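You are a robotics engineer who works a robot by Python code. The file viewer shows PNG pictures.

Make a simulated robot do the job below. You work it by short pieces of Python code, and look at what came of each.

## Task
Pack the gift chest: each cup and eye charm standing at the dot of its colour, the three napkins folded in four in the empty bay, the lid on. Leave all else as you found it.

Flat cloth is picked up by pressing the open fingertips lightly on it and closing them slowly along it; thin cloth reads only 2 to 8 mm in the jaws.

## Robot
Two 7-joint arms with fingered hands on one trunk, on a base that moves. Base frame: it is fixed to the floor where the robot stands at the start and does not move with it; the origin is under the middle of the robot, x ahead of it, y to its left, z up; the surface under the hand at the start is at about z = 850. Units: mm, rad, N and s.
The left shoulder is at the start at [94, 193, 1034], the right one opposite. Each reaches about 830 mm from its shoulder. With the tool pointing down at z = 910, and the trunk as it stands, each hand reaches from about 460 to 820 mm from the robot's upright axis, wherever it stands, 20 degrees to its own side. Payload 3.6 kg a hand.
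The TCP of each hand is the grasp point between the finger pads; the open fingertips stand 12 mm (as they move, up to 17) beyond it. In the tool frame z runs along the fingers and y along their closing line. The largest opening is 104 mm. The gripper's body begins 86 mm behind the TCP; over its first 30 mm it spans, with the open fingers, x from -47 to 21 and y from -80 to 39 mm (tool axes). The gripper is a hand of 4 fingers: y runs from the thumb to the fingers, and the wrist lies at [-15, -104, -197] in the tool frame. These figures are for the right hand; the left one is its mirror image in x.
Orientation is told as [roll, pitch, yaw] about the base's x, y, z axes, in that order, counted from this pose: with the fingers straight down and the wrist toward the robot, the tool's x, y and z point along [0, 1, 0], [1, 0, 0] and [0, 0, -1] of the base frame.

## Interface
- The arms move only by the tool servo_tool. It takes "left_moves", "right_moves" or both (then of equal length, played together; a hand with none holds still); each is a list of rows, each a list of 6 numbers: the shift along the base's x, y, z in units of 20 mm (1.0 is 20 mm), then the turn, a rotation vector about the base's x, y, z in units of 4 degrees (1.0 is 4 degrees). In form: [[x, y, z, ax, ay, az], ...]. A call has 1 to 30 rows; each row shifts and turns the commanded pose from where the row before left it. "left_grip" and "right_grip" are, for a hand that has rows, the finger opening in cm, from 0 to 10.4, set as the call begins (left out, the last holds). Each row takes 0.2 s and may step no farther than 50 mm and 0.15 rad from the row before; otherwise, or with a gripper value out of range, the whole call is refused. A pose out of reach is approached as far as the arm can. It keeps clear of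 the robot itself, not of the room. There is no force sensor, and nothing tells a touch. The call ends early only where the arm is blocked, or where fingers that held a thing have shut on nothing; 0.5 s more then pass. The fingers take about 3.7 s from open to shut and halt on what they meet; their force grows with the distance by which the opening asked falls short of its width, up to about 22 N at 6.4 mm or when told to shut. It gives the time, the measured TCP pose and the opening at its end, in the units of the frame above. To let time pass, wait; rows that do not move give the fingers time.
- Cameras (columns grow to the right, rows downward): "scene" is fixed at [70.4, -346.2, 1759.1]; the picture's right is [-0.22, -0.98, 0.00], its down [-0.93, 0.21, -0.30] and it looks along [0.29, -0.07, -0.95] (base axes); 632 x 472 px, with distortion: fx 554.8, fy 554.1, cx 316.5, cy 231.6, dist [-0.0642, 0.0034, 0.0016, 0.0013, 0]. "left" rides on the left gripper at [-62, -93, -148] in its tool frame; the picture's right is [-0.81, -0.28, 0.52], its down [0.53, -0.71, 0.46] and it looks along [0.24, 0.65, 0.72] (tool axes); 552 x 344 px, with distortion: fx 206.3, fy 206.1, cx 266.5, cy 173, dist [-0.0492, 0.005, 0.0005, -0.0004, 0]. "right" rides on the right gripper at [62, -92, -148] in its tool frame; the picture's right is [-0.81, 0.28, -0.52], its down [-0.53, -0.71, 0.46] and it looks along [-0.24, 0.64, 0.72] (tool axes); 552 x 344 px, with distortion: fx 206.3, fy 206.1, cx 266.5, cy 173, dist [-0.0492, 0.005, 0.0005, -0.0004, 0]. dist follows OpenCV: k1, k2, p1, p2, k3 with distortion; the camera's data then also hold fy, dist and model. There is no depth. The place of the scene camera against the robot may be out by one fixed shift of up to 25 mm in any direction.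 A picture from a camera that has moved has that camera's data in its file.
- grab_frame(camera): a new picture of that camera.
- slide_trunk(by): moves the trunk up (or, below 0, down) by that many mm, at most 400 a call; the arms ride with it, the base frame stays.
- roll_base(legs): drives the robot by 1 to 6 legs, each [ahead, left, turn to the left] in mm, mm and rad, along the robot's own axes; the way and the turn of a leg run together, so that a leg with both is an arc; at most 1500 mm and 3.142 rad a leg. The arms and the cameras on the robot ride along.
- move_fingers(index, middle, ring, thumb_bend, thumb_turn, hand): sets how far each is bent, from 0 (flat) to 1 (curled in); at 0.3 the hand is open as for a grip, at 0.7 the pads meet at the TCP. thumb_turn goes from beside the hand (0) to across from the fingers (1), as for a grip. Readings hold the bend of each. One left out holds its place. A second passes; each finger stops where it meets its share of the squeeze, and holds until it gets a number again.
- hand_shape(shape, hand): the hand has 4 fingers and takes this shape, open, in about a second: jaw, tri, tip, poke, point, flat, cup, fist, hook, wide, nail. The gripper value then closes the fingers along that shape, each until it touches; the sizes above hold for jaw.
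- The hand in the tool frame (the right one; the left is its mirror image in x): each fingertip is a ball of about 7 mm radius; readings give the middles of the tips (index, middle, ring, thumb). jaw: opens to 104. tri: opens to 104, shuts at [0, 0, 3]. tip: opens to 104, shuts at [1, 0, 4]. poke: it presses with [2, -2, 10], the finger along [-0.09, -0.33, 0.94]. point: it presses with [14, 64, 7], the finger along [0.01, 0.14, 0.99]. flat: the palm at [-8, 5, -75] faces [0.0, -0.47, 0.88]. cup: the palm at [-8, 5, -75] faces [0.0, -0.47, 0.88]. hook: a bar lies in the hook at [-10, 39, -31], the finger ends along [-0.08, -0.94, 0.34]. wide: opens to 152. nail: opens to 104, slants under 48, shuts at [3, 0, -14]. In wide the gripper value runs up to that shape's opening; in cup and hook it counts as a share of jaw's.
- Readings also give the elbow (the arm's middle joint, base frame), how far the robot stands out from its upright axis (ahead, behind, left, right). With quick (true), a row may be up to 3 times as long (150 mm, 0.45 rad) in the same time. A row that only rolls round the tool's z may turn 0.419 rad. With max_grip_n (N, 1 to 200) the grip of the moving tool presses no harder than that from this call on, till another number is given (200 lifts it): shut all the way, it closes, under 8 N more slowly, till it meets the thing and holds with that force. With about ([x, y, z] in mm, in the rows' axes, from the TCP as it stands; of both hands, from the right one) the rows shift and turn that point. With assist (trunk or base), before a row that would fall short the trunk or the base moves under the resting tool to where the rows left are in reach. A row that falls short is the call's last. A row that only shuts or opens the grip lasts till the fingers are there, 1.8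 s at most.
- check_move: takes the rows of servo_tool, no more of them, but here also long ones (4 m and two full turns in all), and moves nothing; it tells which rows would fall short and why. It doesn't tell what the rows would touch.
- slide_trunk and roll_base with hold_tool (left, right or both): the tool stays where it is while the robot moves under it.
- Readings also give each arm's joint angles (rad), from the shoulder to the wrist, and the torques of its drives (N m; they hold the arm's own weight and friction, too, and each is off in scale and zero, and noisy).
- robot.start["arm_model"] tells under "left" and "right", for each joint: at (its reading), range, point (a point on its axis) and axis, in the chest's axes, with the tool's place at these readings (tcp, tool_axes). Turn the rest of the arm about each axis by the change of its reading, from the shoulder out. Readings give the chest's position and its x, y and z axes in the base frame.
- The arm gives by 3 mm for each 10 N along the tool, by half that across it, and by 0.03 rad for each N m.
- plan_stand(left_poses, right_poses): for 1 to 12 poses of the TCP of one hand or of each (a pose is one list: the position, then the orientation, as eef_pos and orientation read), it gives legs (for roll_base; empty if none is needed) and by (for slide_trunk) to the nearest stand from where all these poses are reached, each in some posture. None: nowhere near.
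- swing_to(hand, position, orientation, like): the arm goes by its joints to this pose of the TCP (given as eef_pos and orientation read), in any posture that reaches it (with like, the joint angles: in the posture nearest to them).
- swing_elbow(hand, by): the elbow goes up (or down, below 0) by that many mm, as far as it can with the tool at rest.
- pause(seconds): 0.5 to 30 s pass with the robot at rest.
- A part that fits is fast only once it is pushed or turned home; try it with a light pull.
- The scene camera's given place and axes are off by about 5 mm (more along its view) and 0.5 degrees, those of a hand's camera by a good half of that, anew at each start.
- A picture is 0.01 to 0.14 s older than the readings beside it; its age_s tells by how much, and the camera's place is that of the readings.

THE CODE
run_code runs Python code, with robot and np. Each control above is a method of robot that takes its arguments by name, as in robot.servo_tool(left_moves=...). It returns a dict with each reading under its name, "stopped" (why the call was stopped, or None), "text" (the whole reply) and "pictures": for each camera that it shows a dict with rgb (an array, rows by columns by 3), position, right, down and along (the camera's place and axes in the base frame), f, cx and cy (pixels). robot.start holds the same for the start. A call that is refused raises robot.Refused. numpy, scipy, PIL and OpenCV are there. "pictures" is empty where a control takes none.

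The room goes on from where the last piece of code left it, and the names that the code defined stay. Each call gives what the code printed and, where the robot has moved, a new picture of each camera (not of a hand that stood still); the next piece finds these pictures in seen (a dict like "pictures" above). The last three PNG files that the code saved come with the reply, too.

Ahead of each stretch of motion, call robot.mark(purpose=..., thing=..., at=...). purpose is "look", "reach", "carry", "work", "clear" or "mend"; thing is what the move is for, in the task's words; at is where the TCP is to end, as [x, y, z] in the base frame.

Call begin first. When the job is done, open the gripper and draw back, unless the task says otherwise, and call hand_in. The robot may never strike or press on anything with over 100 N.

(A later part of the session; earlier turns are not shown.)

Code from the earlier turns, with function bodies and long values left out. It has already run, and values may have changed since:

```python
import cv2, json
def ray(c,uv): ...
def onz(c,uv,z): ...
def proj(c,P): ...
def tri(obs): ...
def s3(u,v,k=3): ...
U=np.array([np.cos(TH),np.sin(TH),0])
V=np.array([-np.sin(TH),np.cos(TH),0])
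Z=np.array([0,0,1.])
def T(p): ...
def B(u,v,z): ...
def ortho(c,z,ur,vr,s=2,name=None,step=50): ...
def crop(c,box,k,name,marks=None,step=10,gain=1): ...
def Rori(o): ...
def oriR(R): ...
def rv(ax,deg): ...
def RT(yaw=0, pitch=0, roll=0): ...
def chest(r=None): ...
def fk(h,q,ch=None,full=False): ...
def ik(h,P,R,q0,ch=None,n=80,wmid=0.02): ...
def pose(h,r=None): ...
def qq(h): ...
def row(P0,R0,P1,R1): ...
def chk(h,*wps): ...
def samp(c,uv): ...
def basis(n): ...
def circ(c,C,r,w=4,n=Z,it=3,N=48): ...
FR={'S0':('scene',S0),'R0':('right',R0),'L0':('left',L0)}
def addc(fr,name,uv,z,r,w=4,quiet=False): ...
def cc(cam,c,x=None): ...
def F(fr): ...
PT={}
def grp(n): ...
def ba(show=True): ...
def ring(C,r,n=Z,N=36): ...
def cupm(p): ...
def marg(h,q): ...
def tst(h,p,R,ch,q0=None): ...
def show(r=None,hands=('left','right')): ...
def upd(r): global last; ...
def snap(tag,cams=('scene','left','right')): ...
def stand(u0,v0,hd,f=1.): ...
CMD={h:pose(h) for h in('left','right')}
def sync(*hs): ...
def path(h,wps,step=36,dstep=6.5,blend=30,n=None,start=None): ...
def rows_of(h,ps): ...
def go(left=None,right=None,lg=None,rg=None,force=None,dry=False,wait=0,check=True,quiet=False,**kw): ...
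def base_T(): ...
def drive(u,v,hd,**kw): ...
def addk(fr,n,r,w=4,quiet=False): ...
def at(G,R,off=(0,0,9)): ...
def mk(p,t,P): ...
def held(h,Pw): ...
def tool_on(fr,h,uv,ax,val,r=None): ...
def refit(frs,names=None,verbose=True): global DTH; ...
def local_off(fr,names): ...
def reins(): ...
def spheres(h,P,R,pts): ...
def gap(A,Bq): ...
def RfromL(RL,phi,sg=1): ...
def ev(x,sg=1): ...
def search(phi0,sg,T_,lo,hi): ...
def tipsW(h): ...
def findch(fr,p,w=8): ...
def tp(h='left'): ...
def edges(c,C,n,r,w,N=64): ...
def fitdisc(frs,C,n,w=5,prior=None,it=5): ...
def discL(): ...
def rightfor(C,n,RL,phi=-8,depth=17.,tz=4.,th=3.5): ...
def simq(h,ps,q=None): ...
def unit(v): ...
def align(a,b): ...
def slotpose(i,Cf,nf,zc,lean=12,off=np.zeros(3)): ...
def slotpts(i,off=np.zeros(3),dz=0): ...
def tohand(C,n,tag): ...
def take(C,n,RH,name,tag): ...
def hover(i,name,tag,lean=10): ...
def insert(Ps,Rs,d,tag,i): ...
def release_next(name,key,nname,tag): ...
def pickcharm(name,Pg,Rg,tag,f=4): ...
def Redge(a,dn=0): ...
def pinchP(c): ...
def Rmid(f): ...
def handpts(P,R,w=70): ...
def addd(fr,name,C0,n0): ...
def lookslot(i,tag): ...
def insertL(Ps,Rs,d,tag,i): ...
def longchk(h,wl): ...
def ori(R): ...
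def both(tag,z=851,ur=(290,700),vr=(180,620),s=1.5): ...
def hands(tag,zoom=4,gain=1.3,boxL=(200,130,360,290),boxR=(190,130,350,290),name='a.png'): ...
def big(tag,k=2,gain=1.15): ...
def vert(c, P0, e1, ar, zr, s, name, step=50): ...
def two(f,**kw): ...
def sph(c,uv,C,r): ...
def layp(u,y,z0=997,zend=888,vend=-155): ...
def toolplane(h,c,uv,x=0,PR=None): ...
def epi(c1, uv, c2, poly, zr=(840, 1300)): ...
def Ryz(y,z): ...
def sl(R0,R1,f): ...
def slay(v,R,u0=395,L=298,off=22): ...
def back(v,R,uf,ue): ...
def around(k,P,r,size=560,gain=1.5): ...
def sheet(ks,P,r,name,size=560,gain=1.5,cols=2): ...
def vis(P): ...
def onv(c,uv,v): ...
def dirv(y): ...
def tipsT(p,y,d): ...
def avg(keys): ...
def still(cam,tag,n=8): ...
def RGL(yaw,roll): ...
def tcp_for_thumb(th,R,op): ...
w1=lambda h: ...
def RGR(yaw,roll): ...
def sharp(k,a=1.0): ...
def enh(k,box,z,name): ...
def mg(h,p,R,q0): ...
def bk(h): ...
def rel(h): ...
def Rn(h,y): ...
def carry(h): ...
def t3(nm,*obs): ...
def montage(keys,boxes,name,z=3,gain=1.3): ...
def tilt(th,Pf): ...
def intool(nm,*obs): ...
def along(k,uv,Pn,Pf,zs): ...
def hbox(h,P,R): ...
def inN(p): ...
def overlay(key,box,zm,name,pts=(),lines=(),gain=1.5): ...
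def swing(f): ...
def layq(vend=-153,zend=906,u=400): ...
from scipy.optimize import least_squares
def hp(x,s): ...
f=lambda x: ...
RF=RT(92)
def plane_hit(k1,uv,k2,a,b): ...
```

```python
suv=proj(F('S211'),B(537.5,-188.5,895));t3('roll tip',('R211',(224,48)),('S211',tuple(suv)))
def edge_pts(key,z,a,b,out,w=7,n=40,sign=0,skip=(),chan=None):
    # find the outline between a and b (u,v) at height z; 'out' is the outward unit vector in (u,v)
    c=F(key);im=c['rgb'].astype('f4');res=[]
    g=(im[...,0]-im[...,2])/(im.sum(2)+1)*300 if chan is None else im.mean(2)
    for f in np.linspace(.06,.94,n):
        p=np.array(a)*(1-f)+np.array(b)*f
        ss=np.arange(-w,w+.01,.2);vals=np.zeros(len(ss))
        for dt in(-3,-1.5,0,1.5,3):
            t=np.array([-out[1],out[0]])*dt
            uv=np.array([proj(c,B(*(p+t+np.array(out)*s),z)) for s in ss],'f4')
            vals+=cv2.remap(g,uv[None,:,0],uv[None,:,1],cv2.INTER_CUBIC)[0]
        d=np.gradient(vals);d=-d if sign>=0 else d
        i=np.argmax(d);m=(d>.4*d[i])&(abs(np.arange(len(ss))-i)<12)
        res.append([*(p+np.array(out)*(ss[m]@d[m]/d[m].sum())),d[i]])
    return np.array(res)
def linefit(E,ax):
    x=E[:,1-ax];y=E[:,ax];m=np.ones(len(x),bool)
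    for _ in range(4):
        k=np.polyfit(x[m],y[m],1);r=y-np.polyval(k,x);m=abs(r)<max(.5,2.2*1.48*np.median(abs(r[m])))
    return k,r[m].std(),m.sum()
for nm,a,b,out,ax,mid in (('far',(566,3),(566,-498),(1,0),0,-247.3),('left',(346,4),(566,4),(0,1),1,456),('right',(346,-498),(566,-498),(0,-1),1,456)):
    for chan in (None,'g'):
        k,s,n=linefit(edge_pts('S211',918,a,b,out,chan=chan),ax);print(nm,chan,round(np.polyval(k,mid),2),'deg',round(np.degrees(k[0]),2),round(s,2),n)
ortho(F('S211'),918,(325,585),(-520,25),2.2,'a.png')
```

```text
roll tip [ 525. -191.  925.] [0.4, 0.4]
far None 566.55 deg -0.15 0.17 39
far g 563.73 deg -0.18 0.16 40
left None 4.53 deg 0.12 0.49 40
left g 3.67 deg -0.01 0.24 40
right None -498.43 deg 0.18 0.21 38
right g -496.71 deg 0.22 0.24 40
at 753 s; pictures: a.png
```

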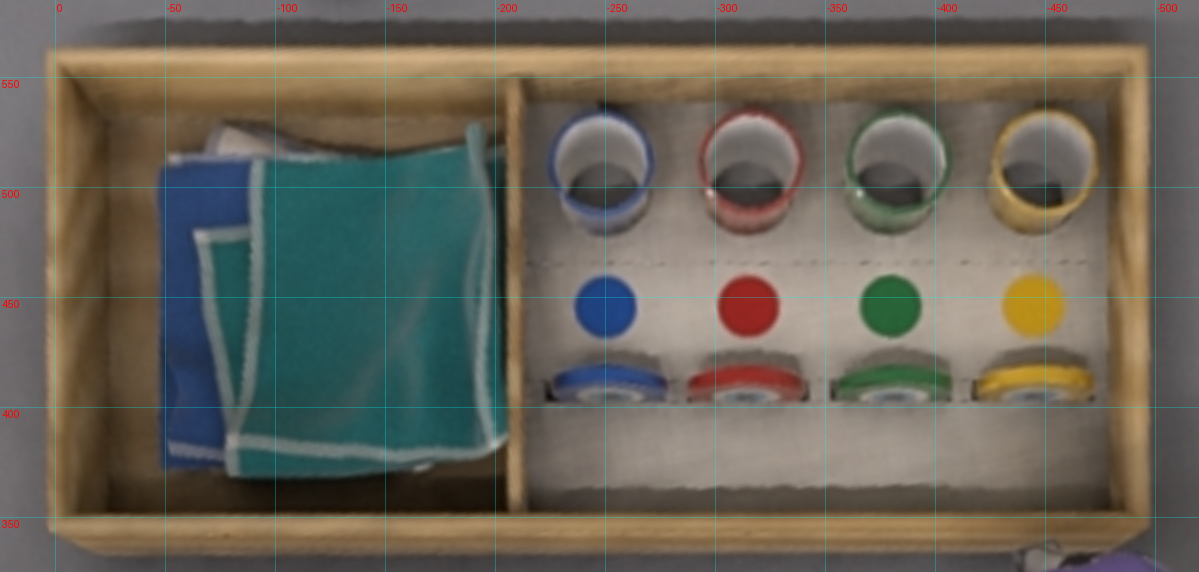

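```python
for key in ('S211','L206','R151','R170'):
  for nm,a,b,out,ax,mid in (('near',(695.3,10),(694,180),(-1,0),0,256.2),('far',(915.4,10),(914.8,130),(1,0),0,256.2),('right',(697,5),(914,6.5),(0,-1),1,803.6),('left',(694,506),(780,506.6),(0,1),1,803.6)):
    try:
        o=[]
        for chan in (None,'g'):
            E=edge_pts(key,862,a,b,out,chan=chan,n=24);k,s,n=linefit(E,ax);xm=E[:,1-ax].mean();o.append((round(np.polyval(k,xm),1),'at',round(xm),round(np.degrees(k[0]),2),round(s,2),n))
        print(key,nm,o)
    except Exception as e: print(key,nm,'-')
ortho(F('L206'),862,(670,940),(-20,530),2.2,'a.png')
```

```text
S211 near [(np.float64(690.6), 'at', 95, np.float64(-0.32), np.float64(0.21), np.int64(24)), (np.float64(693.4), 'at', 95, np.float64(-0.46), np.float64(0.27), np.int64(24))]
S211 far [(np.float64(916.0), 'at', 70, np.float64(-0.54), np.float64(0.23), np.int64(19)), (np.float64(913.9), 'at', 70, np.float64(-0.43), np.float64(0.2), np.int64(21))]
S211 right [(np.float64(2.7), 'at', 806, np.float64(0.41), np.float64(0.21), np.int64(24)), (np.float64(5.6), 'at', 806, np.float64(0.46), np.float64(0.14), np.int64(24))]
code325:15: RuntimeWarning: invalid value encountered in scalar divide
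  res.append([*(p+np.array(out)*(ss[m]@d[m]/d[m].sum())),d[i]])
S211 left -
L206 near [(np.float64(691.7), 'at', 95, np.float64(-0.54), np.float64(0.1), np.int64(24)), (np.float64(693.4), 'at', 95, np.float64(-0.62), np.float64(0.15), np.int64(24))]
L206 far [(np.float64(916.0), 'at', 70, np.float64(-0.91), np.float64(0.69), np.int64(24)), (np.float64(914.4), 'at', 70, np.float64(-0.49), np.float64(0.43), np.int64(24))]
L206 right [(np.float64(6.3), 'at', 806, np.float64(0.41), np.float64(0.29), np.int64(23)), (np.float64(7.3), 'at', 806, np.float64(0.62), np.float64(0.08), np.int64(24))]
L206 left [(np.float64(506.8), 'at', 737, np.float64(5.01), np.float64(0.95), np.int64(20)), (np.float64(505.3), 'at', 737, np.float64(2.28), np.float64(0.45), np.int64(17))]
R151 near [(np.float64(692.9), 'at', 95, np.float64(-5.27), np.float64(2.38), np.int64(23)), (np.float64(693.3), 'at', 95, np.float64(-0.36), np.float64(0.51), np.int64(13))]
R151 far -
R151 right [(np.float64(5.2), 'at', 806, np.float64(1.31), np.float64(4.6), np.int64(24)), (np.float64(6.3), 'at', 806, np.float64(0.79), np.float64(5.05), np.int64(24))]
R151 left [(np.float64(504.9), 'at', 737, np.float64(1.09), np.float64(0.76), np.int64(24)), (np.float64(503.8), 'at', 737, np.float64(0.24), np.float64(0.18), np.int64(24))]
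R170 near -
R170 far -
R170 right -
R170 left [(np.float64(506.0), 'at', 737, np.float64(1.84), np.float64(2.19), np.int64(24)), (np.float64(504.2), 'at', 737, np.float64(0.11), np.float64(0.52), np.int64(22))]
at 753 s; pictures: a.png
```

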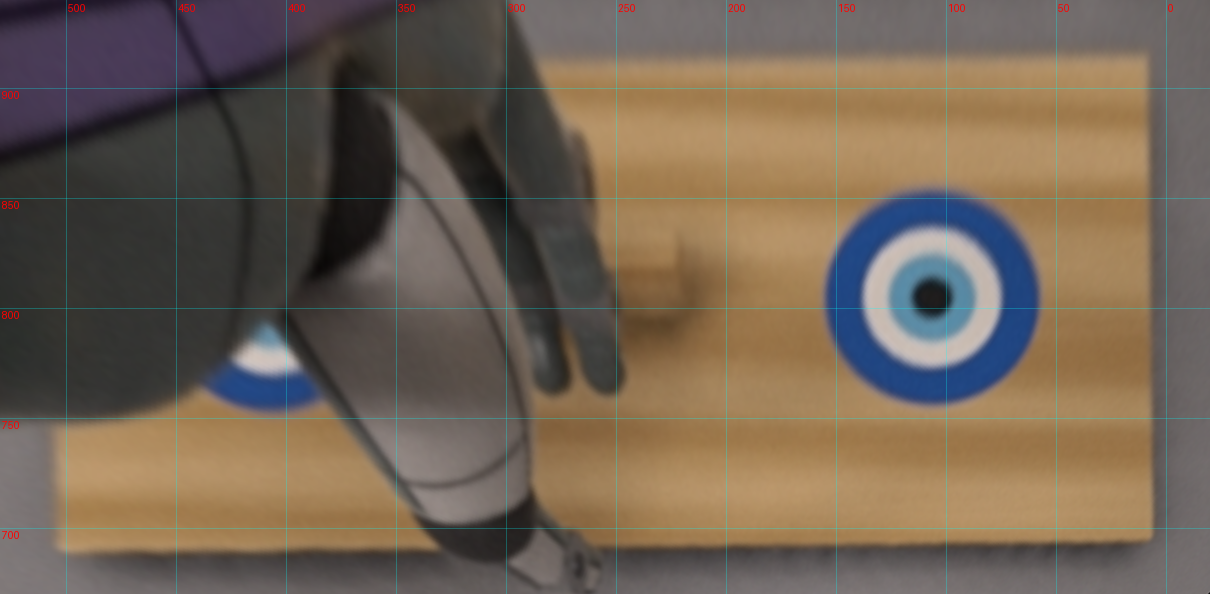

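```python
mk('reach','lid',B(803.5,256.2,878))
bt,hd=base_T();print(bt,hd)
drive(bt[0]+121,bt[1]+17.4,hd)
show();snap('212');still('left','212',6)
Pl,Rl=pose('left')
hb=[803.3,256.2,16.1,77.8,863,22]
lines=[[hp(hb,s) for s in((-1,-1,1),(1,-1,1),(1,1,1),(-1,1,1),(-1,-1,1),(-1,-1,0),(-1,1,0),(-1,1,1))]]
overlay('L212',(150,110,450,330),4,'a.png',pts=[(PT['lid1'],'eye')],lines=lines,gain=1.2)
```

```text
[-46.3  12.2] 0.36709663574090284
base (array([67.2, 34.8]), np.float64(0.08061773817549414)) None
t 754.4 stopped None
left T [799.2 256.5 940.5] rpyT [-0.2 -0.2  0.6] w 44.2 tri q [1.897, 0.473, -1.653, 0.836, 1.292, -0.826, 0.508] elbT [ 416.7  343.8 1180. ]
   bend [0.52, 0.52, 0.95, 0.54, 1.0] tips [[-9.5, 29.6, 4.2], [8.7, 29.8, 3.9], [24.7, -7.3, -56.3], [-0.1, -31.1, 3.5]]
right T [ 385.  -410.9  991.3] rpyT [-0.  -0.1 15.1] w 20.5 tri q [2.117, 2.112, -1.716, 2.168, 1.642, -0.941, -0.244] elbT [  -1.2 -442.9 1190. ]
   bend [0.62, 0.62, 0.95, 0.62, 1.0] tips [[8.6, 17.0, 3.7], [-8.3, 16.9, 3.5], [-25.5, -7.2, -56.0], [0.2, -17.4, 2.5]]
at 754 s; pictures: scene, right, left, a.png
```

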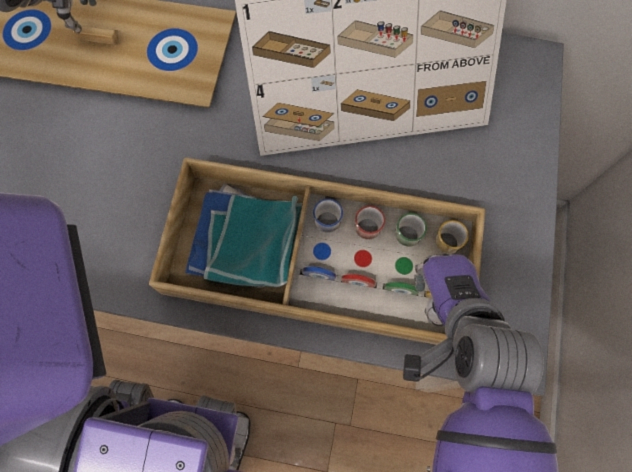

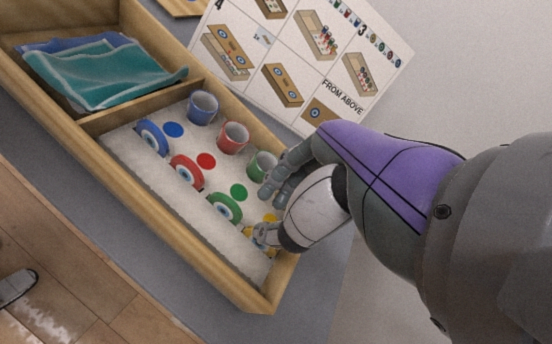

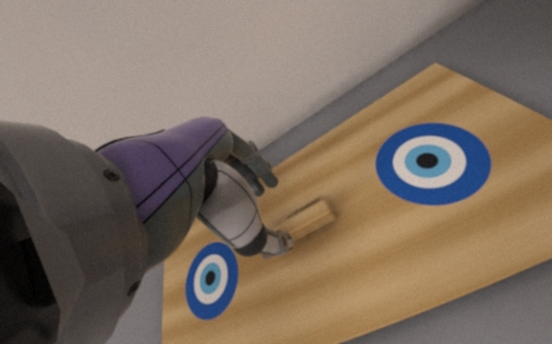

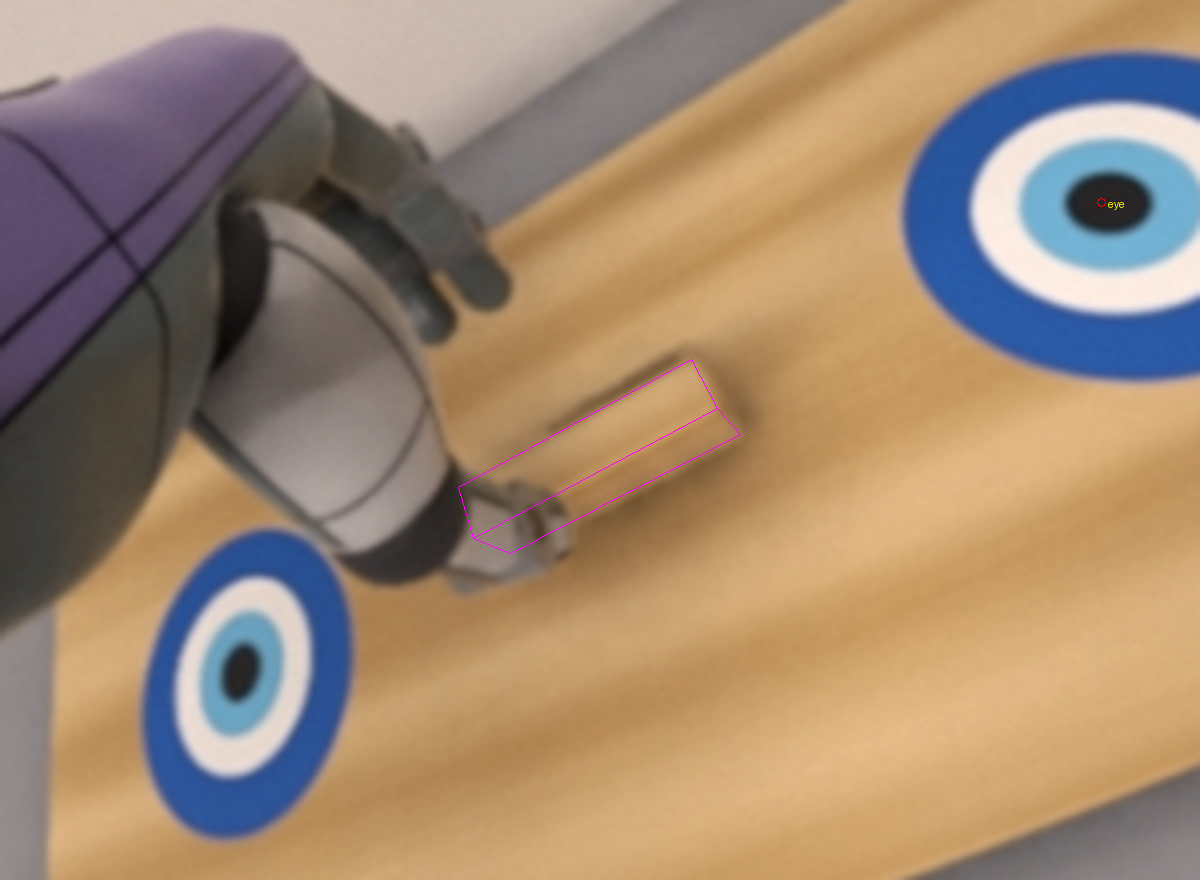

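```python
def eye(key,P,z=None):
    # centre of the white ring's outer edge, found in a rectified patch
    c=F(key);t=T(P);z=t[2] if z is None else z;u,v=t[:2]
    for _ in range(3):
        im=ortho(c,z,(u-45,u+45),(v-45,v+45),4).astype('f4');g=im[...,0]
        pts=[]
        for a in np.linspace(0,2*np.pi,72,endpoint=False):
            rr=np.arange(24,40,.25);x=180-np.sin(a)*rr*4;y=180-np.cos(a)*rr*4
            val=cv2.remap(g,x[None].astype('f4'),y[None].astype('f4'),cv2.INTER_LINEAR)[0];d=-np.gradient(val);i=np.argmax(d);m=(d>.4*d[i])&(abs(np.arange(len(rr))-i)<14)
            if m.any() and d[i]>0: pts.append((a,rr[m]@d[m]/d[m].sum(),val.max()-val.min()))
        pts=np.array(pts);m=pts[:,2]>.6*np.percentile(pts[:,2],80)
        for _2 in range(3):
            A=np.c_[np.ones(len(pts)),np.cos(pts[:,0]),np.sin(pts[:,0])];k=np.linalg.lstsq(A[m],pts[m,1],rcond=None)[0];r=pts[:,1]-A@k;m&=abs(r)<max(.6,3*r[m].std())
        u+=k[1];v+=k[2]
    return np.array([u,v,z]),round(k[0],2),round(r[m].std(),2),int(m.sum())
for key in ('L212','S186','L206'):
    for z in (860,862,864):
        try:
            e1=eye(key,PT['lid1'],z);e2=eye(key,PT['lid2'],z);d=e2[0]-e1[0]
            print(key,z,((e1[0]+e2[0])/2).round(1),'len',np.linalg.norm(d).round(1),'yaw',np.degrees(np.arctan2(-d[0],d[1])).round(2),e1[1:],e2[1:])
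        except Exception as e: print(key,z,e)
```

```text
L212 860 [803.4 256.3 860. ] len 303.2 yaw 0.49 (np.float64(31.77), np.float64(0.08), 72) (np.float64(31.91), np.float64(0.2), 72)
L212 862 [802.6 255.8 862. ] len 300.6 yaw 0.49 (np.float64(31.49), np.float64(0.08), 72) (np.float64(31.63), np.float64(0.18), 72)
L212 864 [801.7 255.3 864. ] len 298.0 yaw 0.49 (np.float64(31.22), np.float64(0.09), 72) (np.float64(31.36), np.float64(0.18), 71)
S186 860 [804.7 257.4 860. ] len 301.0 yaw 0.49 (np.float64(31.5), np.float64(0.16), 72) (np.float64(31.48), np.float64(0.16), 72)
S186 862 [803.4 256.2 862. ] len 300.3 yaw 0.49 (np.float64(31.43), np.float64(0.15), 72) (np.float64(31.41), np.float64(0.16), 72)
S186 864 [802.1 255.  864. ] len 299.6 yaw 0.49 (np.float64(31.36), np.float64(0.16), 72) (np.float64(31.34), np.float64(0.16), 72)
L206 860 [804.4 257.  860. ] len 302.3 yaw 0.95 (np.float64(31.9), np.float64(0.23), 72) (np.float64(30.47), np.float64(0.13), 14)
L206 862 [802.2 257.4 862. ] len 301.8 yaw 1.06 (np.float64(31.61), np.float64(0.21), 72) (np.float64(29.18), np.float64(2.42), 19)
L206 864 [801.6 258.3 864. ] len 302.3 yaw 0.57 (np.float64(31.33), np.float64(0.22), 71) (np.float64(30.98), np.float64(3.14), 18)
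at 754 s; pictures: none, as the robot has not moved
```

```python
RG=RT(0.5)
P0,R0=pose('left');print(T(CMD['left'][0]))
go(left=[(B(802.8,255.8,905),RG,16),(B(802.8,255.8,877.5),RG,10)],lg=32,blend=8)
snap('213',('left',));still('left','213',5)
print(eye('L213',PT['lid1'],862.2));show()
overlay('L213',(180,110,420,300),4,'a.png',lines=lines,gain=1.2)
```

```text
[799.2 256.5 940.5]
left T [803.  256.1 876.9] err [ 0.2  0.3 -0.6] [-0.3 -0.1  0.1] w 32.2 t 756.3
(array([803.8, 106.2, 862.2]), np.float64(31.28), np.float64(0.07), 72)
t 756.3 stopped None
left T [803.  256.1 876.9] rpyT [-0.2 -0.2  0.6] w 32.2 tri q [1.775, 0.384, -1.62, 0.656, 1.292, -0.714, 0.428] elbT [ 420.2  318.1 1143. ]
   bend [0.58, 0.58, 0.95, 0.58, 1.0] tips [[-9.2, 23.4, 4.9], [8.9, 22.6, 4.1], [24.7, -7.3, -56.3], [-0.1, -24.3, 3.6]]
right T [ 385.7 -410.8  991.2] rpyT [-0.  -0.1 15.1] w 20.5 tri q [2.117, 2.112, -1.716, 2.168, 1.642, -0.941, -0.244] elbT [  -1.2 -442.9 1190. ]
   bend [0.62, 0.62, 0.95, 0.62, 1.0] tips [[8.6, 17.0, 3.7], [-8.3, 16.9, 3.5], [-25.5, -7.2, -56.0], [0.2, -17.4, 2.5]]
at 756 s; pictures: scene, left, a.png
```

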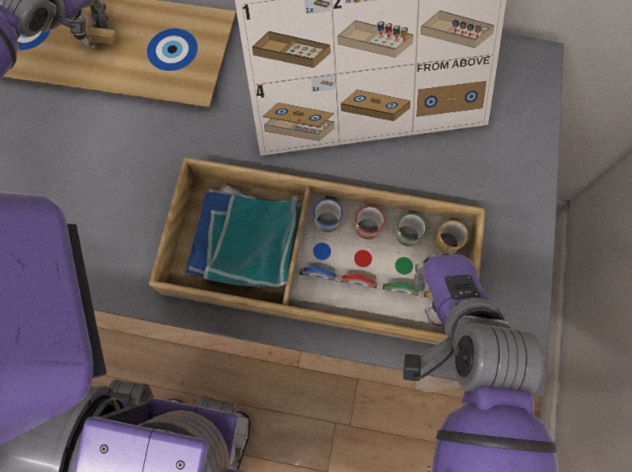

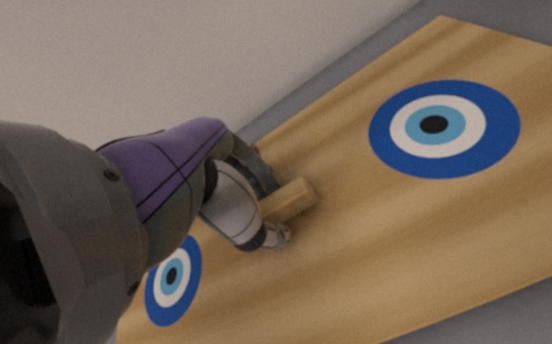

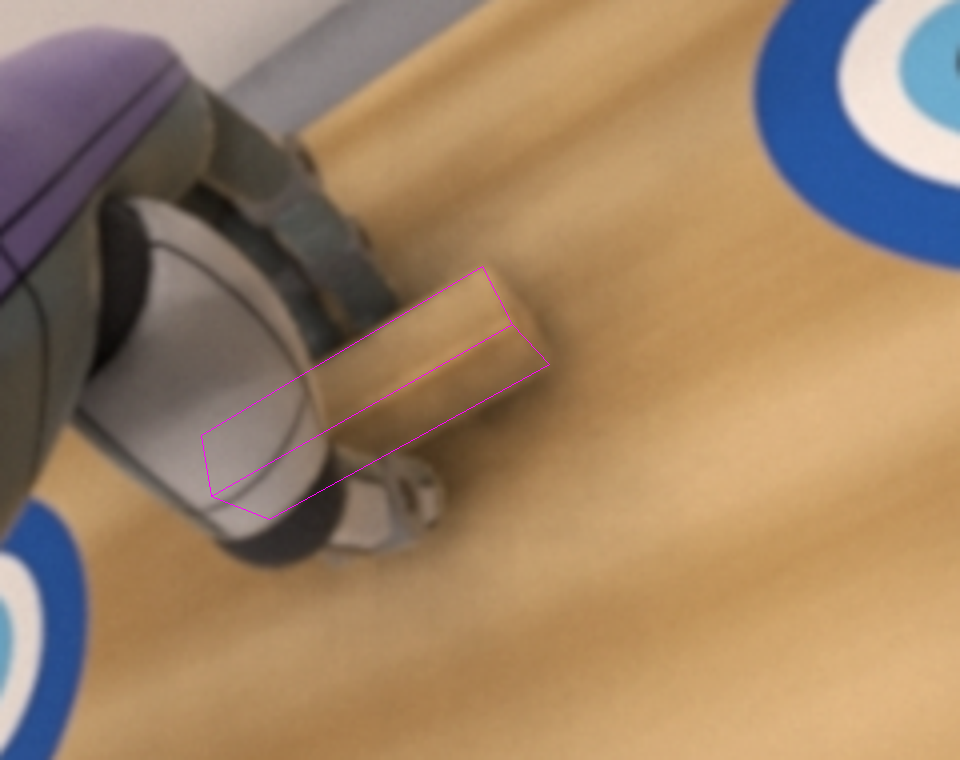

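```python
mk('carry','lid',B(802.8,255.8,900))
go(left=[],lg=0,force=200,wait=3);show()
go(left=[(B(802.8,255.8,897),RG,7)])
snap('214');still('left','214',6);show();big('214',gain=1.2)
```

```text
left T [803.3 255.9 876.5] err [ 0.5  0.1 -1. ] [-0.3 -0.2  0.1] w 12.2 t 758.1
t 758.1 stopped None
left T [803.3 255.9 876.5] rpyT [-0.2 -0.3  0.6] w 12.2 tri q [1.773, 0.384, -1.62, 0.656, 1.292, -0.714, 0.426] elbT [ 420.6  317.1 1143. ]
   bend [0.66, 0.66, 1.0, 0.64, 1.0] tips [[-8.2, 12.9, 3.8], [8.5, 13.2, 4.4], [25.2, -6.7, -63.4], [-0.7, -14.1, 2.3]]
right T [ 385.7 -410.7  991.3] rpyT [-0.  -0.1 15.1] w 20.5 tri q [2.117, 2.112, -1.716, 2.168, 1.642, -0.941, -0.244] elbT [  -1.2 -442.9 1190. ]
   bend [0.62, 0.62, 0.95, 0.62, 1.0] tips [[8.6, 17.0, 3.7], [-8.3, 16.9, 3.5], [-25.5, -7.2, -56.0], [0.2, -17.4, 2.5]]
left T [803.5 256.2 896.5] err [ 0.7  0.4 -0.5] [-0.2 -0.1  0.2] w 12.2 t 759.3
t 759.3 stopped None
left T [803.5 256.2 896.5] rpyT [-0.2 -0.2  0.7] w 12.2 tri q [1.806, 0.412, -1.614, 0.714, 1.276, -0.756, 0.452] elbT [ 420.2  325.7 1154. ]
   bend [0.66, 0.66, 1.0, 0.64, 1.0] tips [[-8.2, 12.9, 3.8], [8.5, 13.2, 4.4], [25.0, -4.5, -65.3], [-0.7, -14.1, 2.3]]
right T [ 386.  -410.7  991.2] rpyT [ 0.   0.  15.1] w 20.5 tri q [2.117, 2.112, -1.716, 2.168, 1.642, -0.941, -0.244] elbT [  -1.2 -442.9 1190. ]
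   bend [0.62, 0.62, 0.95, 0.62, 1.0] tips [[8.6, 17.0, 3.7], [-8.3, 16.9, 3.5], [-25.5, -7.2, -56.0], [0.2, -17.4, 2.5]]
at 759 s; pictures: scene, left, a.png, b.png
```

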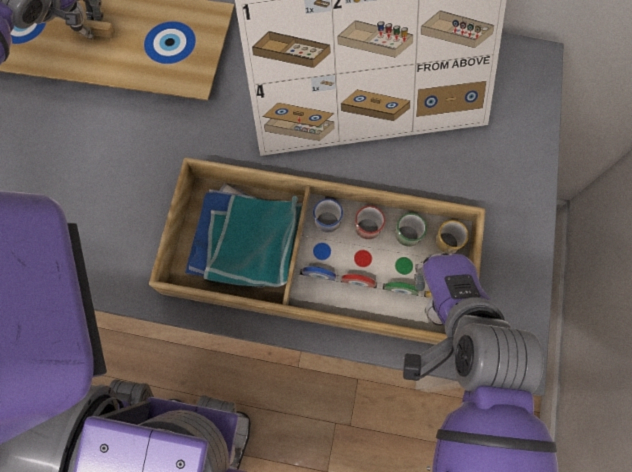

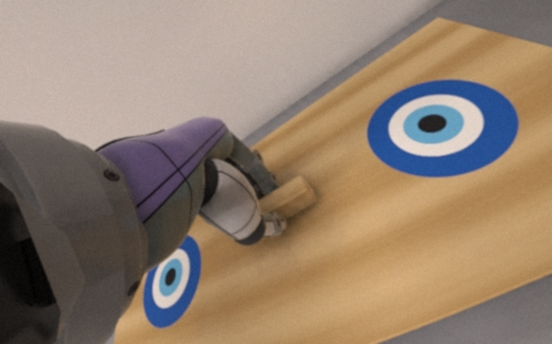

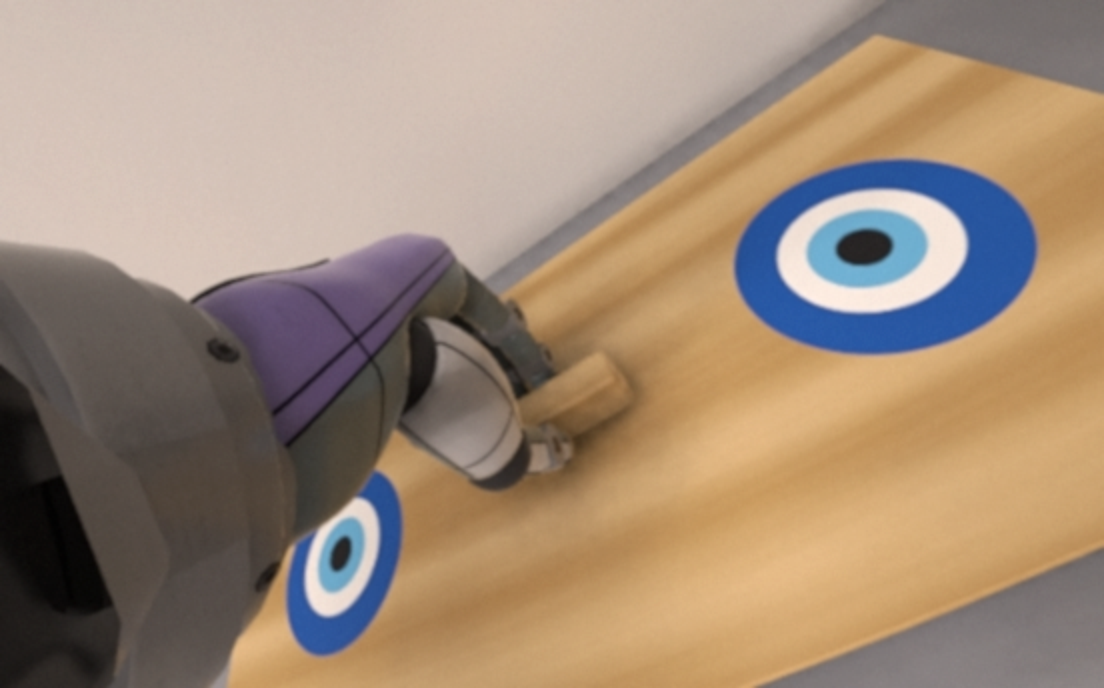

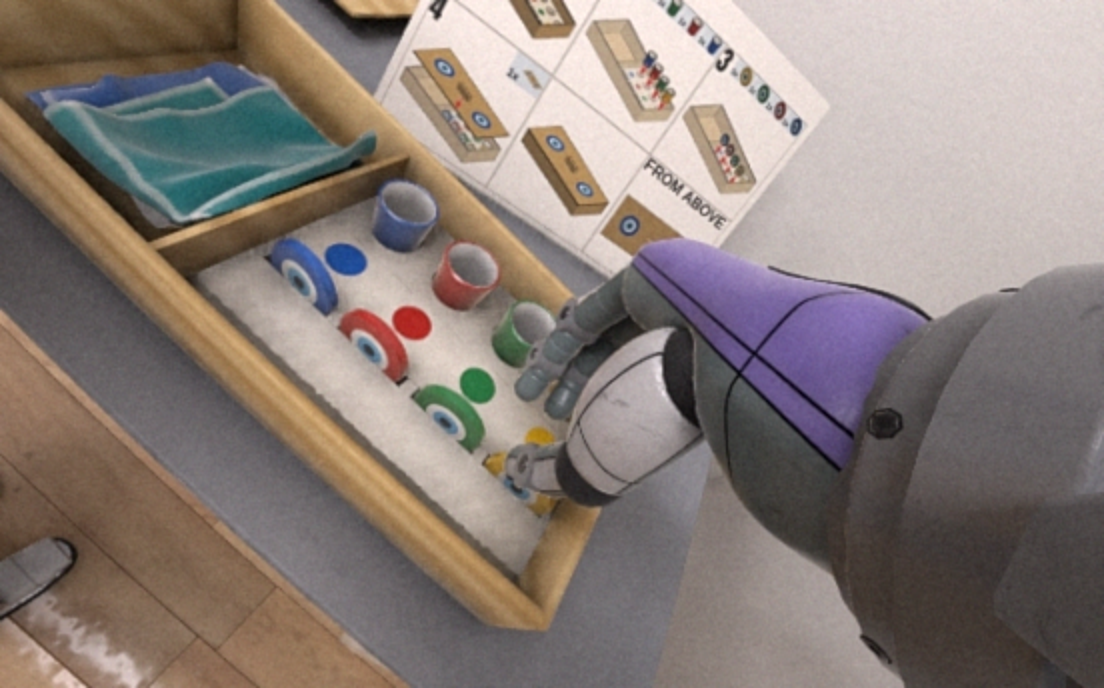

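```python
WL=[(B(795,256,945),RG,22),(B(720,256,968),RT(0.4),30),(B(570,256,968),RT(0.2),32)]
go(left=WL,dry=True,blend=20)
mk('carry','lid',B(455.3,-246.8,936))
go(left=WL,blend=20)
snap('215');still('left','215',6);show()
def lid_fit(keys,x0,edges=True,verbose=True):
    # x = centre u,v,z of the top face, yaw, tilt about u, tilt about v (deg)
    x=np.array(x0,float)
    def Rl(x): return rv(Z,x[3])@rv(U,x[4])@rv(V,x[5])
    def P(x,a,b): return B(*x[:3])+Rl(x)@(a*U+b*V)
    for it in range(3):
        obs=[]
        for key in keys:
            c=F(key);im=c['rgb'].astype('f4');H,W_=im.shape[:2]
            S=[((0,s*150.15),(np.cos(a),np.sin(a)),31.45,0) for s in(-1,1) for a in np.linspace(0,2*np.pi,36,endpoint=False)]
            if edges:
                S+=[((0,b),(1,0),109.2,1) for b in np.linspace(-235,235,30)]+[((a,0),(0,s),250.0,1) for a in np.linspace(-95,95,12) for s in(-1,1)]
            for (o,n,r,typ) in S:
                ss=np.arange(-6,6.01,.25);o=np.array(o);n=np.array(n,float)
                uv=np.array([proj(c,P(x,*(o+n*(r+s)))) for s in ss],'f4')
                if uv.min()<2 or uv[:,0].max()>W_-3 or uv[:,1].max()>H-3: continue
                val=cv2.remap(im,uv[None,:,0],uv[None,:,1],cv2.INTER_CUBIC)[0]
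                a_,b_=val[:6].mean(0),val[-6:].mean(0)
                if typ==0 and not(a_[0]>110 and b_[2]>1.6*b_[0]): continue
                if typ==1 and not(a_[0]>1.45*a_[2] and b_[0]<1.2*b_[2] and b_[2]<1.25*b_[1]): continue
                g=val[:,0] if typ==0 else val[:,0]-val[:,2]
                d=-np.gradient(g);i=np.argmax(d);m=(d>.4*d[i])&(abs(np.arange(len(ss))-i)<14);s=ss[m]@d[m]/d[m].sum()
                obs.append((c,proj(c,P(x,*(o+n*(r+s)))),o,n,r,typ,key))
        rays=[(np.array(c['position']),ray(c,uv)) for c,uv,*_ in obs]
        def res(x):
            R=Rl(x);nz=R@Z;C0=B(*x[:3]);out=[]
            for (C,d),(c,uv,o,n,r,typ,key) in zip(rays,obs):
                p=C+d*((C0-C)@nz)/(d@nz);q=R.T@(p-C0);q=np.array([q@U,q@V])-o
                out.append(np.linalg.norm(q)-r if typ==0 else (q@n-r)*.7)
            return np.array(out)
        r=least_squares(res,x,loss='soft_l1',f_scale=.3);x=r.x
    if verbose: print(keys,x.round(2).tolist(),'n',len(obs),'rms',r.fun.std().round(2))
    return x
lid_fit(['L213'],[802.6,255.8,862.2,.5,0,0]);lid_fit(['L214'],[803,255.8,881.5,.5,0,0]);x=lid_fit(['L215'],[570.5,256,953,.2,0,0]);print(T(pose('left')[0]))
```

```text
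11 rows: every row is in reach
left fingertips at the last pose, as now bent (base frame): [[634.0, -4.0, 964.0], [641.0, 12.0, 964.0], [630.0, 33.0, 1033.0], [612.0, 14.0, 966.0]]
left T [570.4 256.9 967.6] err [ 0.4  0.9 -0.4] [-0.2 -0.1 -0. ] w 12.0 t 761.9
t 761.9 stopped None
left T [570.4 256.9 967.6] rpyT [-0.1 -0.2  0.2] w 12.0 tri q [1.993, 1.126, -1.735, 2.128, 0.883, -1.124, 1.187] elbT [ 287.7  496.  1207. ]
   bend [0.66, 0.66, 1.0, 0.64, 1.0] tips [[-8.2, 12.9, 3.8], [8.5, 13.2, 4.4], [25.0, -4.5, -65.3], [-0.7, -14.1, 2.3]]
right T [ 385.9 -410.7  991.1] rpyT [-0.  -0.1 15.1] w 20.5 tri q [2.115, 2.11, -1.719, 2.166, 1.641, -0.937, -0.244] elbT [  -1.2 -442.9 1191. ]
   bend [0.62, 0.62, 0.95, 0.62, 1.0] tips [[8.6, 17.0, 3.7], [-8.3, 16.9, 3.5], [-25.5, -7.2, -56.0], [0.2, -17.4, 2.5]]
['L213'] [802.93, 255.71, 861.29, 0.59, 0.11, 0.07] n 84 rms 0.22
['L214'] [803.62, 256.26, 881.51, 1.06, 0.27, 1.2] n 85 rms 0.27
['L215'] [570.52, 256.87, 952.65, 0.65, 0.16, 1.33] n 79 rms 0.26
[570.4 256.9 967.6]
at 762 s; pictures: scene, left
```

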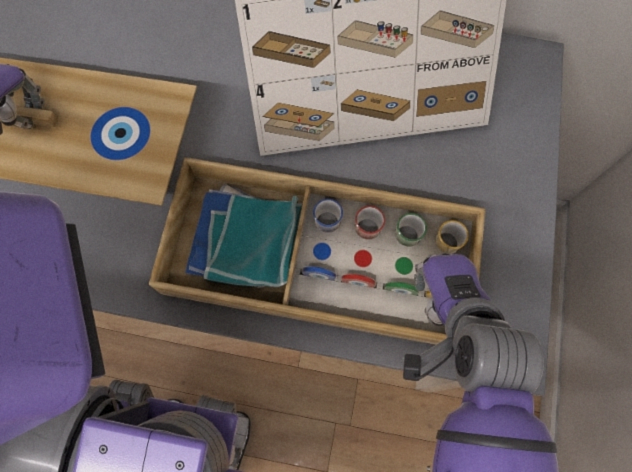

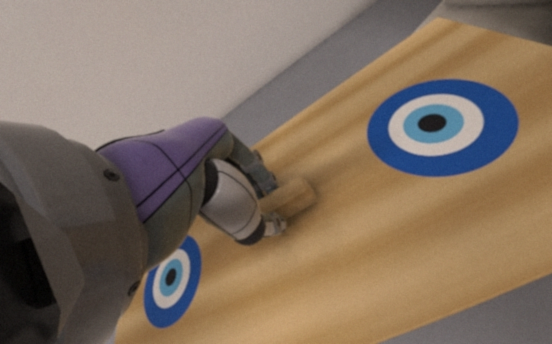

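```python
bt,hd=base_T();print(bt,hd)
drive(bt[0]-115,bt[1]-165,hd)
show();snap('216');still('left','216',5);still('right','216',5)
t=T(pose('left')[0]);x=lid_fit(['L216'],[t[0],t[1],t[2]-15,.6,.1,1.3]);big('216',gain=1.2)
```

```text
[67.4 34.7] 0.08061773817549414
base (array([ -49.3, -132.6]), np.float64(0.6535755333063147)) None
t 764.3 stopped None
left T [451.8  92.9 967.5] rpyT [-0.1 -0.1  0.2] w 10.8 tri q [1.993, 1.122, -1.733, 2.126, 0.887, -1.126, 1.185] elbT [ 168.9  332.4 1207. ]
   bend [0.66, 0.66, 1.0, 0.64, 1.0] tips [[-9.7, 12.3, 3.9], [8.5, 13.2, 4.4], [24.4, -3.4, -66.0], [-0.2, -14.6, 3.3]]
right T [ 267.  -574.3  991.1] rpyT [-0.  -0.1 15.1] w 20.5 tri q [2.115, 2.11, -1.719, 2.166, 1.641, -0.939, -0.244] elbT [-119.1 -606.1 1191. ]
   bend [0.62, 0.62, 0.95, 0.62, 1.0] tips [[8.6, 17.0, 3.7], [-8.3, 16.9, 3.5], [-25.5, -7.2, -56.0], [0.2, -17.4, 2.5]]
['L216'] [451.61, 92.71, 952.27, -0.57, 0.19, 0.61] n 79 rms 0.21
at 764 s; pictures: scene, right, left, a.png, b.png
```

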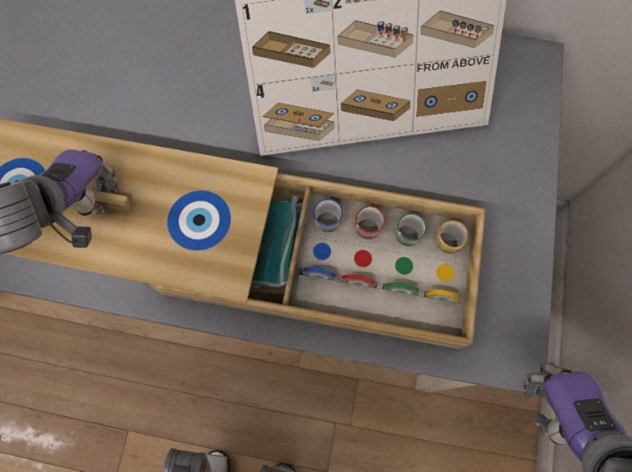

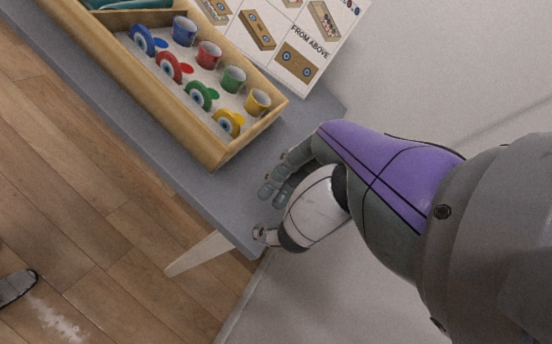

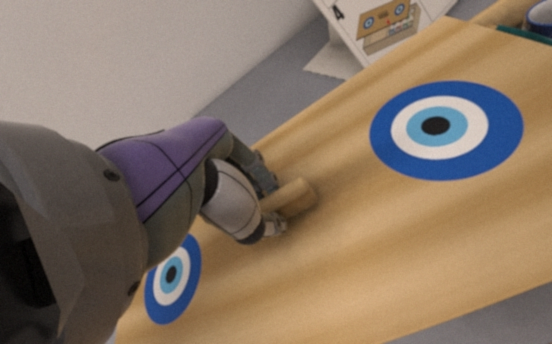

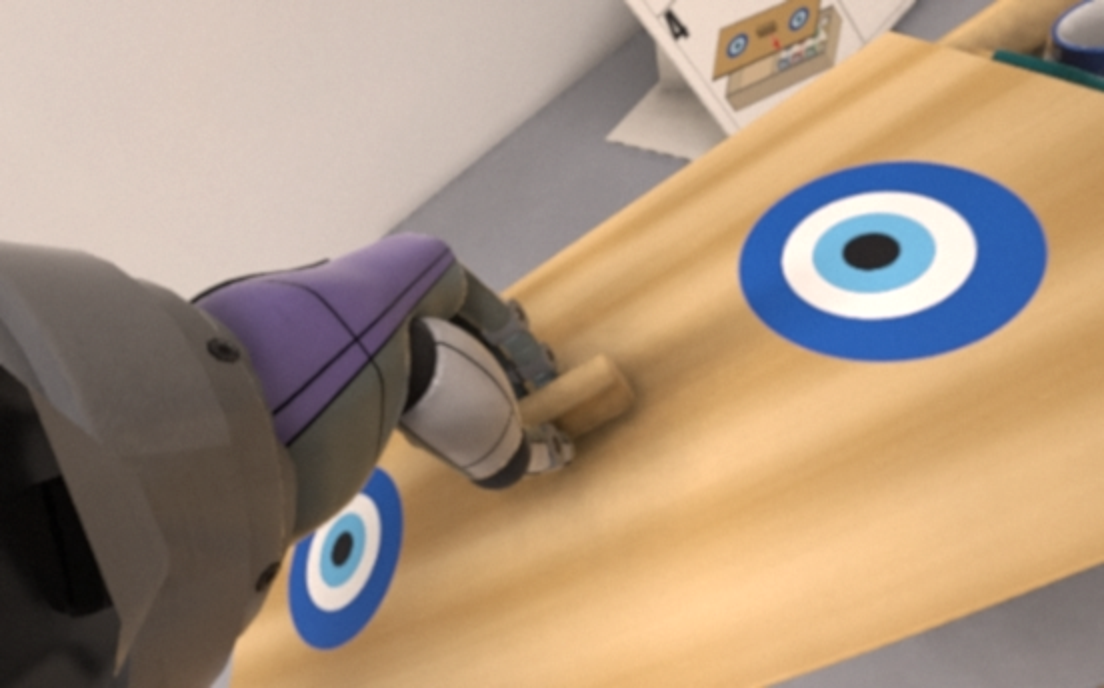

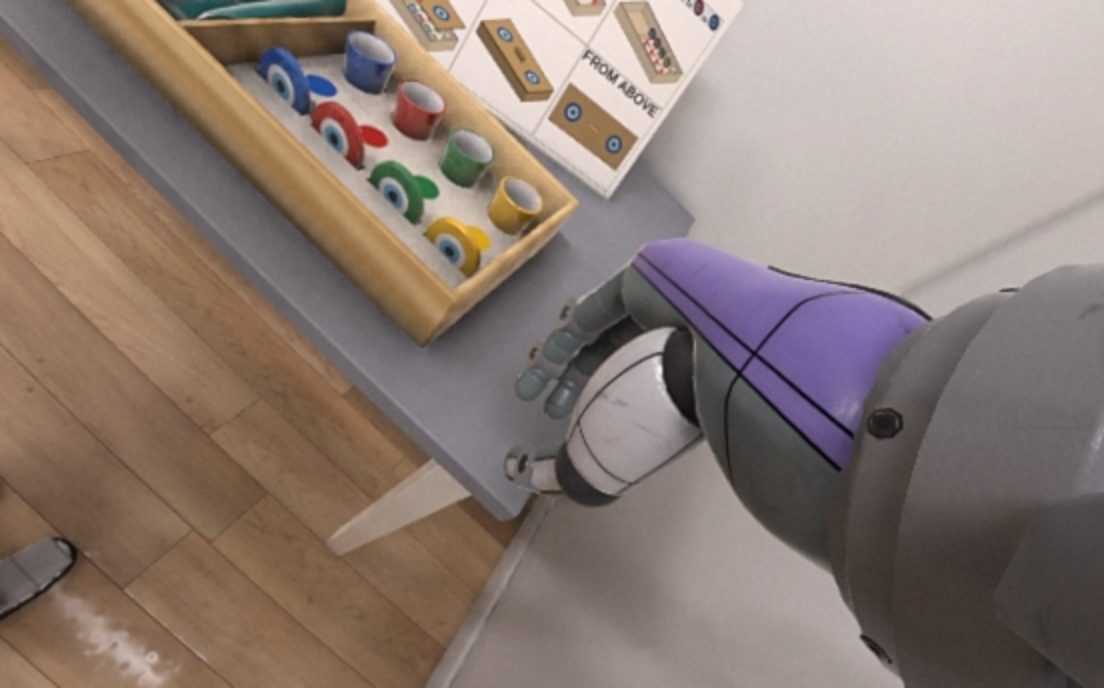

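```python
TGT=np.array([455.3,-246.8,922.0]);YAW=0.17
def lid_cmd(x,goal,h='left'):
    # hand command that takes the lid from measured pose x to the goal (level, at the chest's yaw)
    P,R=CMD[h];Q=rv(Z,YAW)@(rv(Z,x[3])@rv(U,x[4])@rv(V,x[5])).T
    return B(*goal)+Q@(P-B(*x[:3])),Q@R
Pg,Rg=lid_cmd(x,TGT+[0,0,14]);print(T(Pg))
WL=[(Pg+V*40+Z*16,Rg,32),(Pg+Z*15,Rg,16),(Pg,Rg,8)]
go(left=WL,dry=True,blend=8)
go(left=WL,blend=8)
show();snap('217');still('left','217',6);still('right','217',6);still('scene','217',8)
t=T(pose('left')[0]);x0=[t[0],t[1],t[2]-15,.2,0,0]
xl=lid_fit(['L217'],x0);xs=lid_fit(['S217'],xl);xb=lid_fit(['L217','S217','R217'],xl)
crop(FR['R217'][1],(60,0,320,190),4,'a.png',gain=1.3)
```

```text
[ 455.3 -246.6  951.2]
15 rows: every row is in reach
left fingertips at the last pose, as now bent (base frame): [[328.0, -420.0, 948.0], [335.0, -403.0, 948.0], [325.0, -382.0, 1017.0], [306.0, -401.0, 948.0]]
left T [ 455.2 -246.6  950.9] err [-0.1 -0.  -0.3] [ 0.1  0.2 -0.1] w 11.5 t 767.6
t 767.6 stopped None
left T [ 455.2 -246.6  950.9] rpyT [-0.3 -0.5  0.9] w 11.5 tri q [1.906, 0.058, -1.684, 1.632, 0.822, -1.491, 1.66] elbT [ 321.    53.9 1183. ]
   bend [0.66, 0.66, 1.0, 0.64, 1.0] tips [[-8.1, 12.4, 4.3], [9.5, 12.5, 4.0], [24.4, -3.4, -66.0], [-0.2, -14.6, 3.3]]
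right T [ 267.1 -574.1  991.1] rpyT [ 0.   0.  15.1] w 20.5 tri q [2.115, 2.108, -1.723, 2.166, 1.639, -0.935, -0.244] elbT [-120.  -606.5 1191. ]
   bend [0.62, 0.62, 0.95, 0.62, 1.0] tips [[8.6, 17.0, 3.7], [-8.3, 16.9, 3.5], [-25.5, -7.2, -56.0], [0.2, -17.4, 2.5]]
['L217'] [455.06, -246.43, 935.94, 1.15, 0.07, 0.04] n 84 rms 0.24
['S217'] [455.33, -247.05, 934.21, 1.09, 0.09, -0.69] n 82 rms 0.15
['L217', 'S217', 'R217'] [454.89, -246.06, 936.48, 0.97, -0.22, 0.33] n 216 rms 0.51
at 768 s; pictures: scene, left, a.png
```

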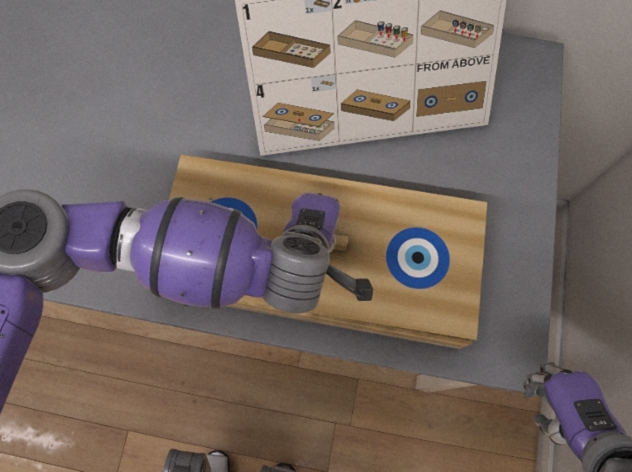

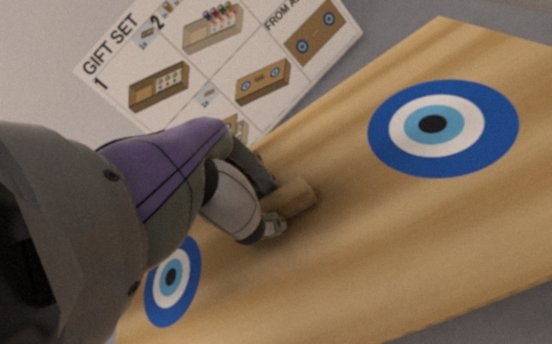

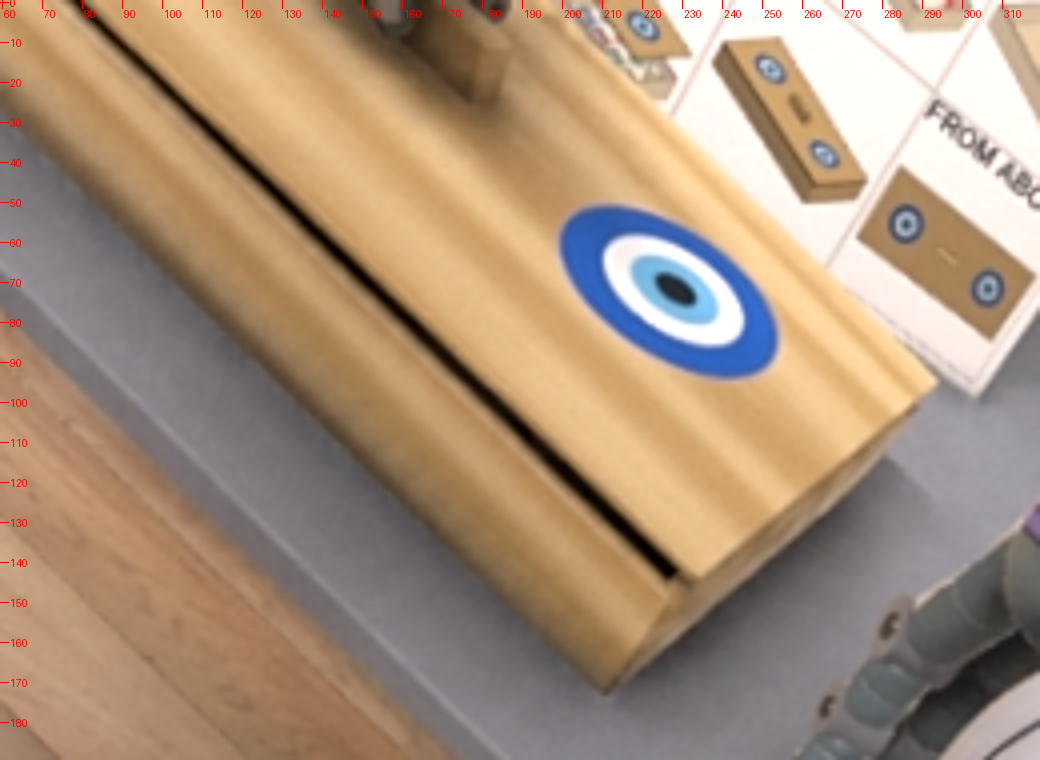

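```python
xm=np.array([455.1,-246.5,936.0,1.1,0.05,0.05])
Pg,Rg=lid_cmd(xm,TGT+[0,0,12.5])
go(left=[(Pg,Rg)],n=3,wait=1)
snap('218');still('left','218',6);still('right','218',6);still('scene','218',8)
xl=lid_fit(['L218'],[455.3,-246.8,934.5,.2,0,0]);xs=lid_fit(['S218'],xl);show()
```

```text
left T [ 455.6 -246.3  949.3] err [ 0.1  0.6 -0.4] [0.2 0.2 0. ] w 11.5 t 768.5
['L218'] [455.58, -246.32, 934.2, 0.63, 0.22, 0.1] n 84 rms 0.19
['S218'] [455.8, -247.0, 933.08, 0.63, 0.22, -0.67] n 82 rms 0.15
t 768.5 stopped None
left T [ 455.6 -246.3  949.3] rpyT [-0.2 -0.5  0. ] w 11.5 tri q [1.904, 0.063, -1.688, 1.634, 0.819, -1.478, 1.646] elbT [ 321.5   55.2 1182. ]
   bend [0.66, 0.66, 1.0, 0.64, 1.0] tips [[-8.1, 12.4, 4.3], [9.5, 12.5, 4.0], [24.4, -3.4, -66.0], [-0.2, -14.6, 3.3]]
right T [ 267.  -574.2  991.1] rpyT [ 0.   0.  15.1] w 20.5 tri q [2.115, 2.11, -1.723, 2.166, 1.639, -0.935, -0.244] elbT [-120.  -606.5 1191. ]
   bend [0.62, 0.62, 0.95, 0.62, 1.0] tips [[8.6, 17.0, 3.7], [-8.3, 16.9, 3.5], [-25.5, -7.2, -56.0], [0.2, -17.4, 2.5]]
at 769 s; pictures: scene
```

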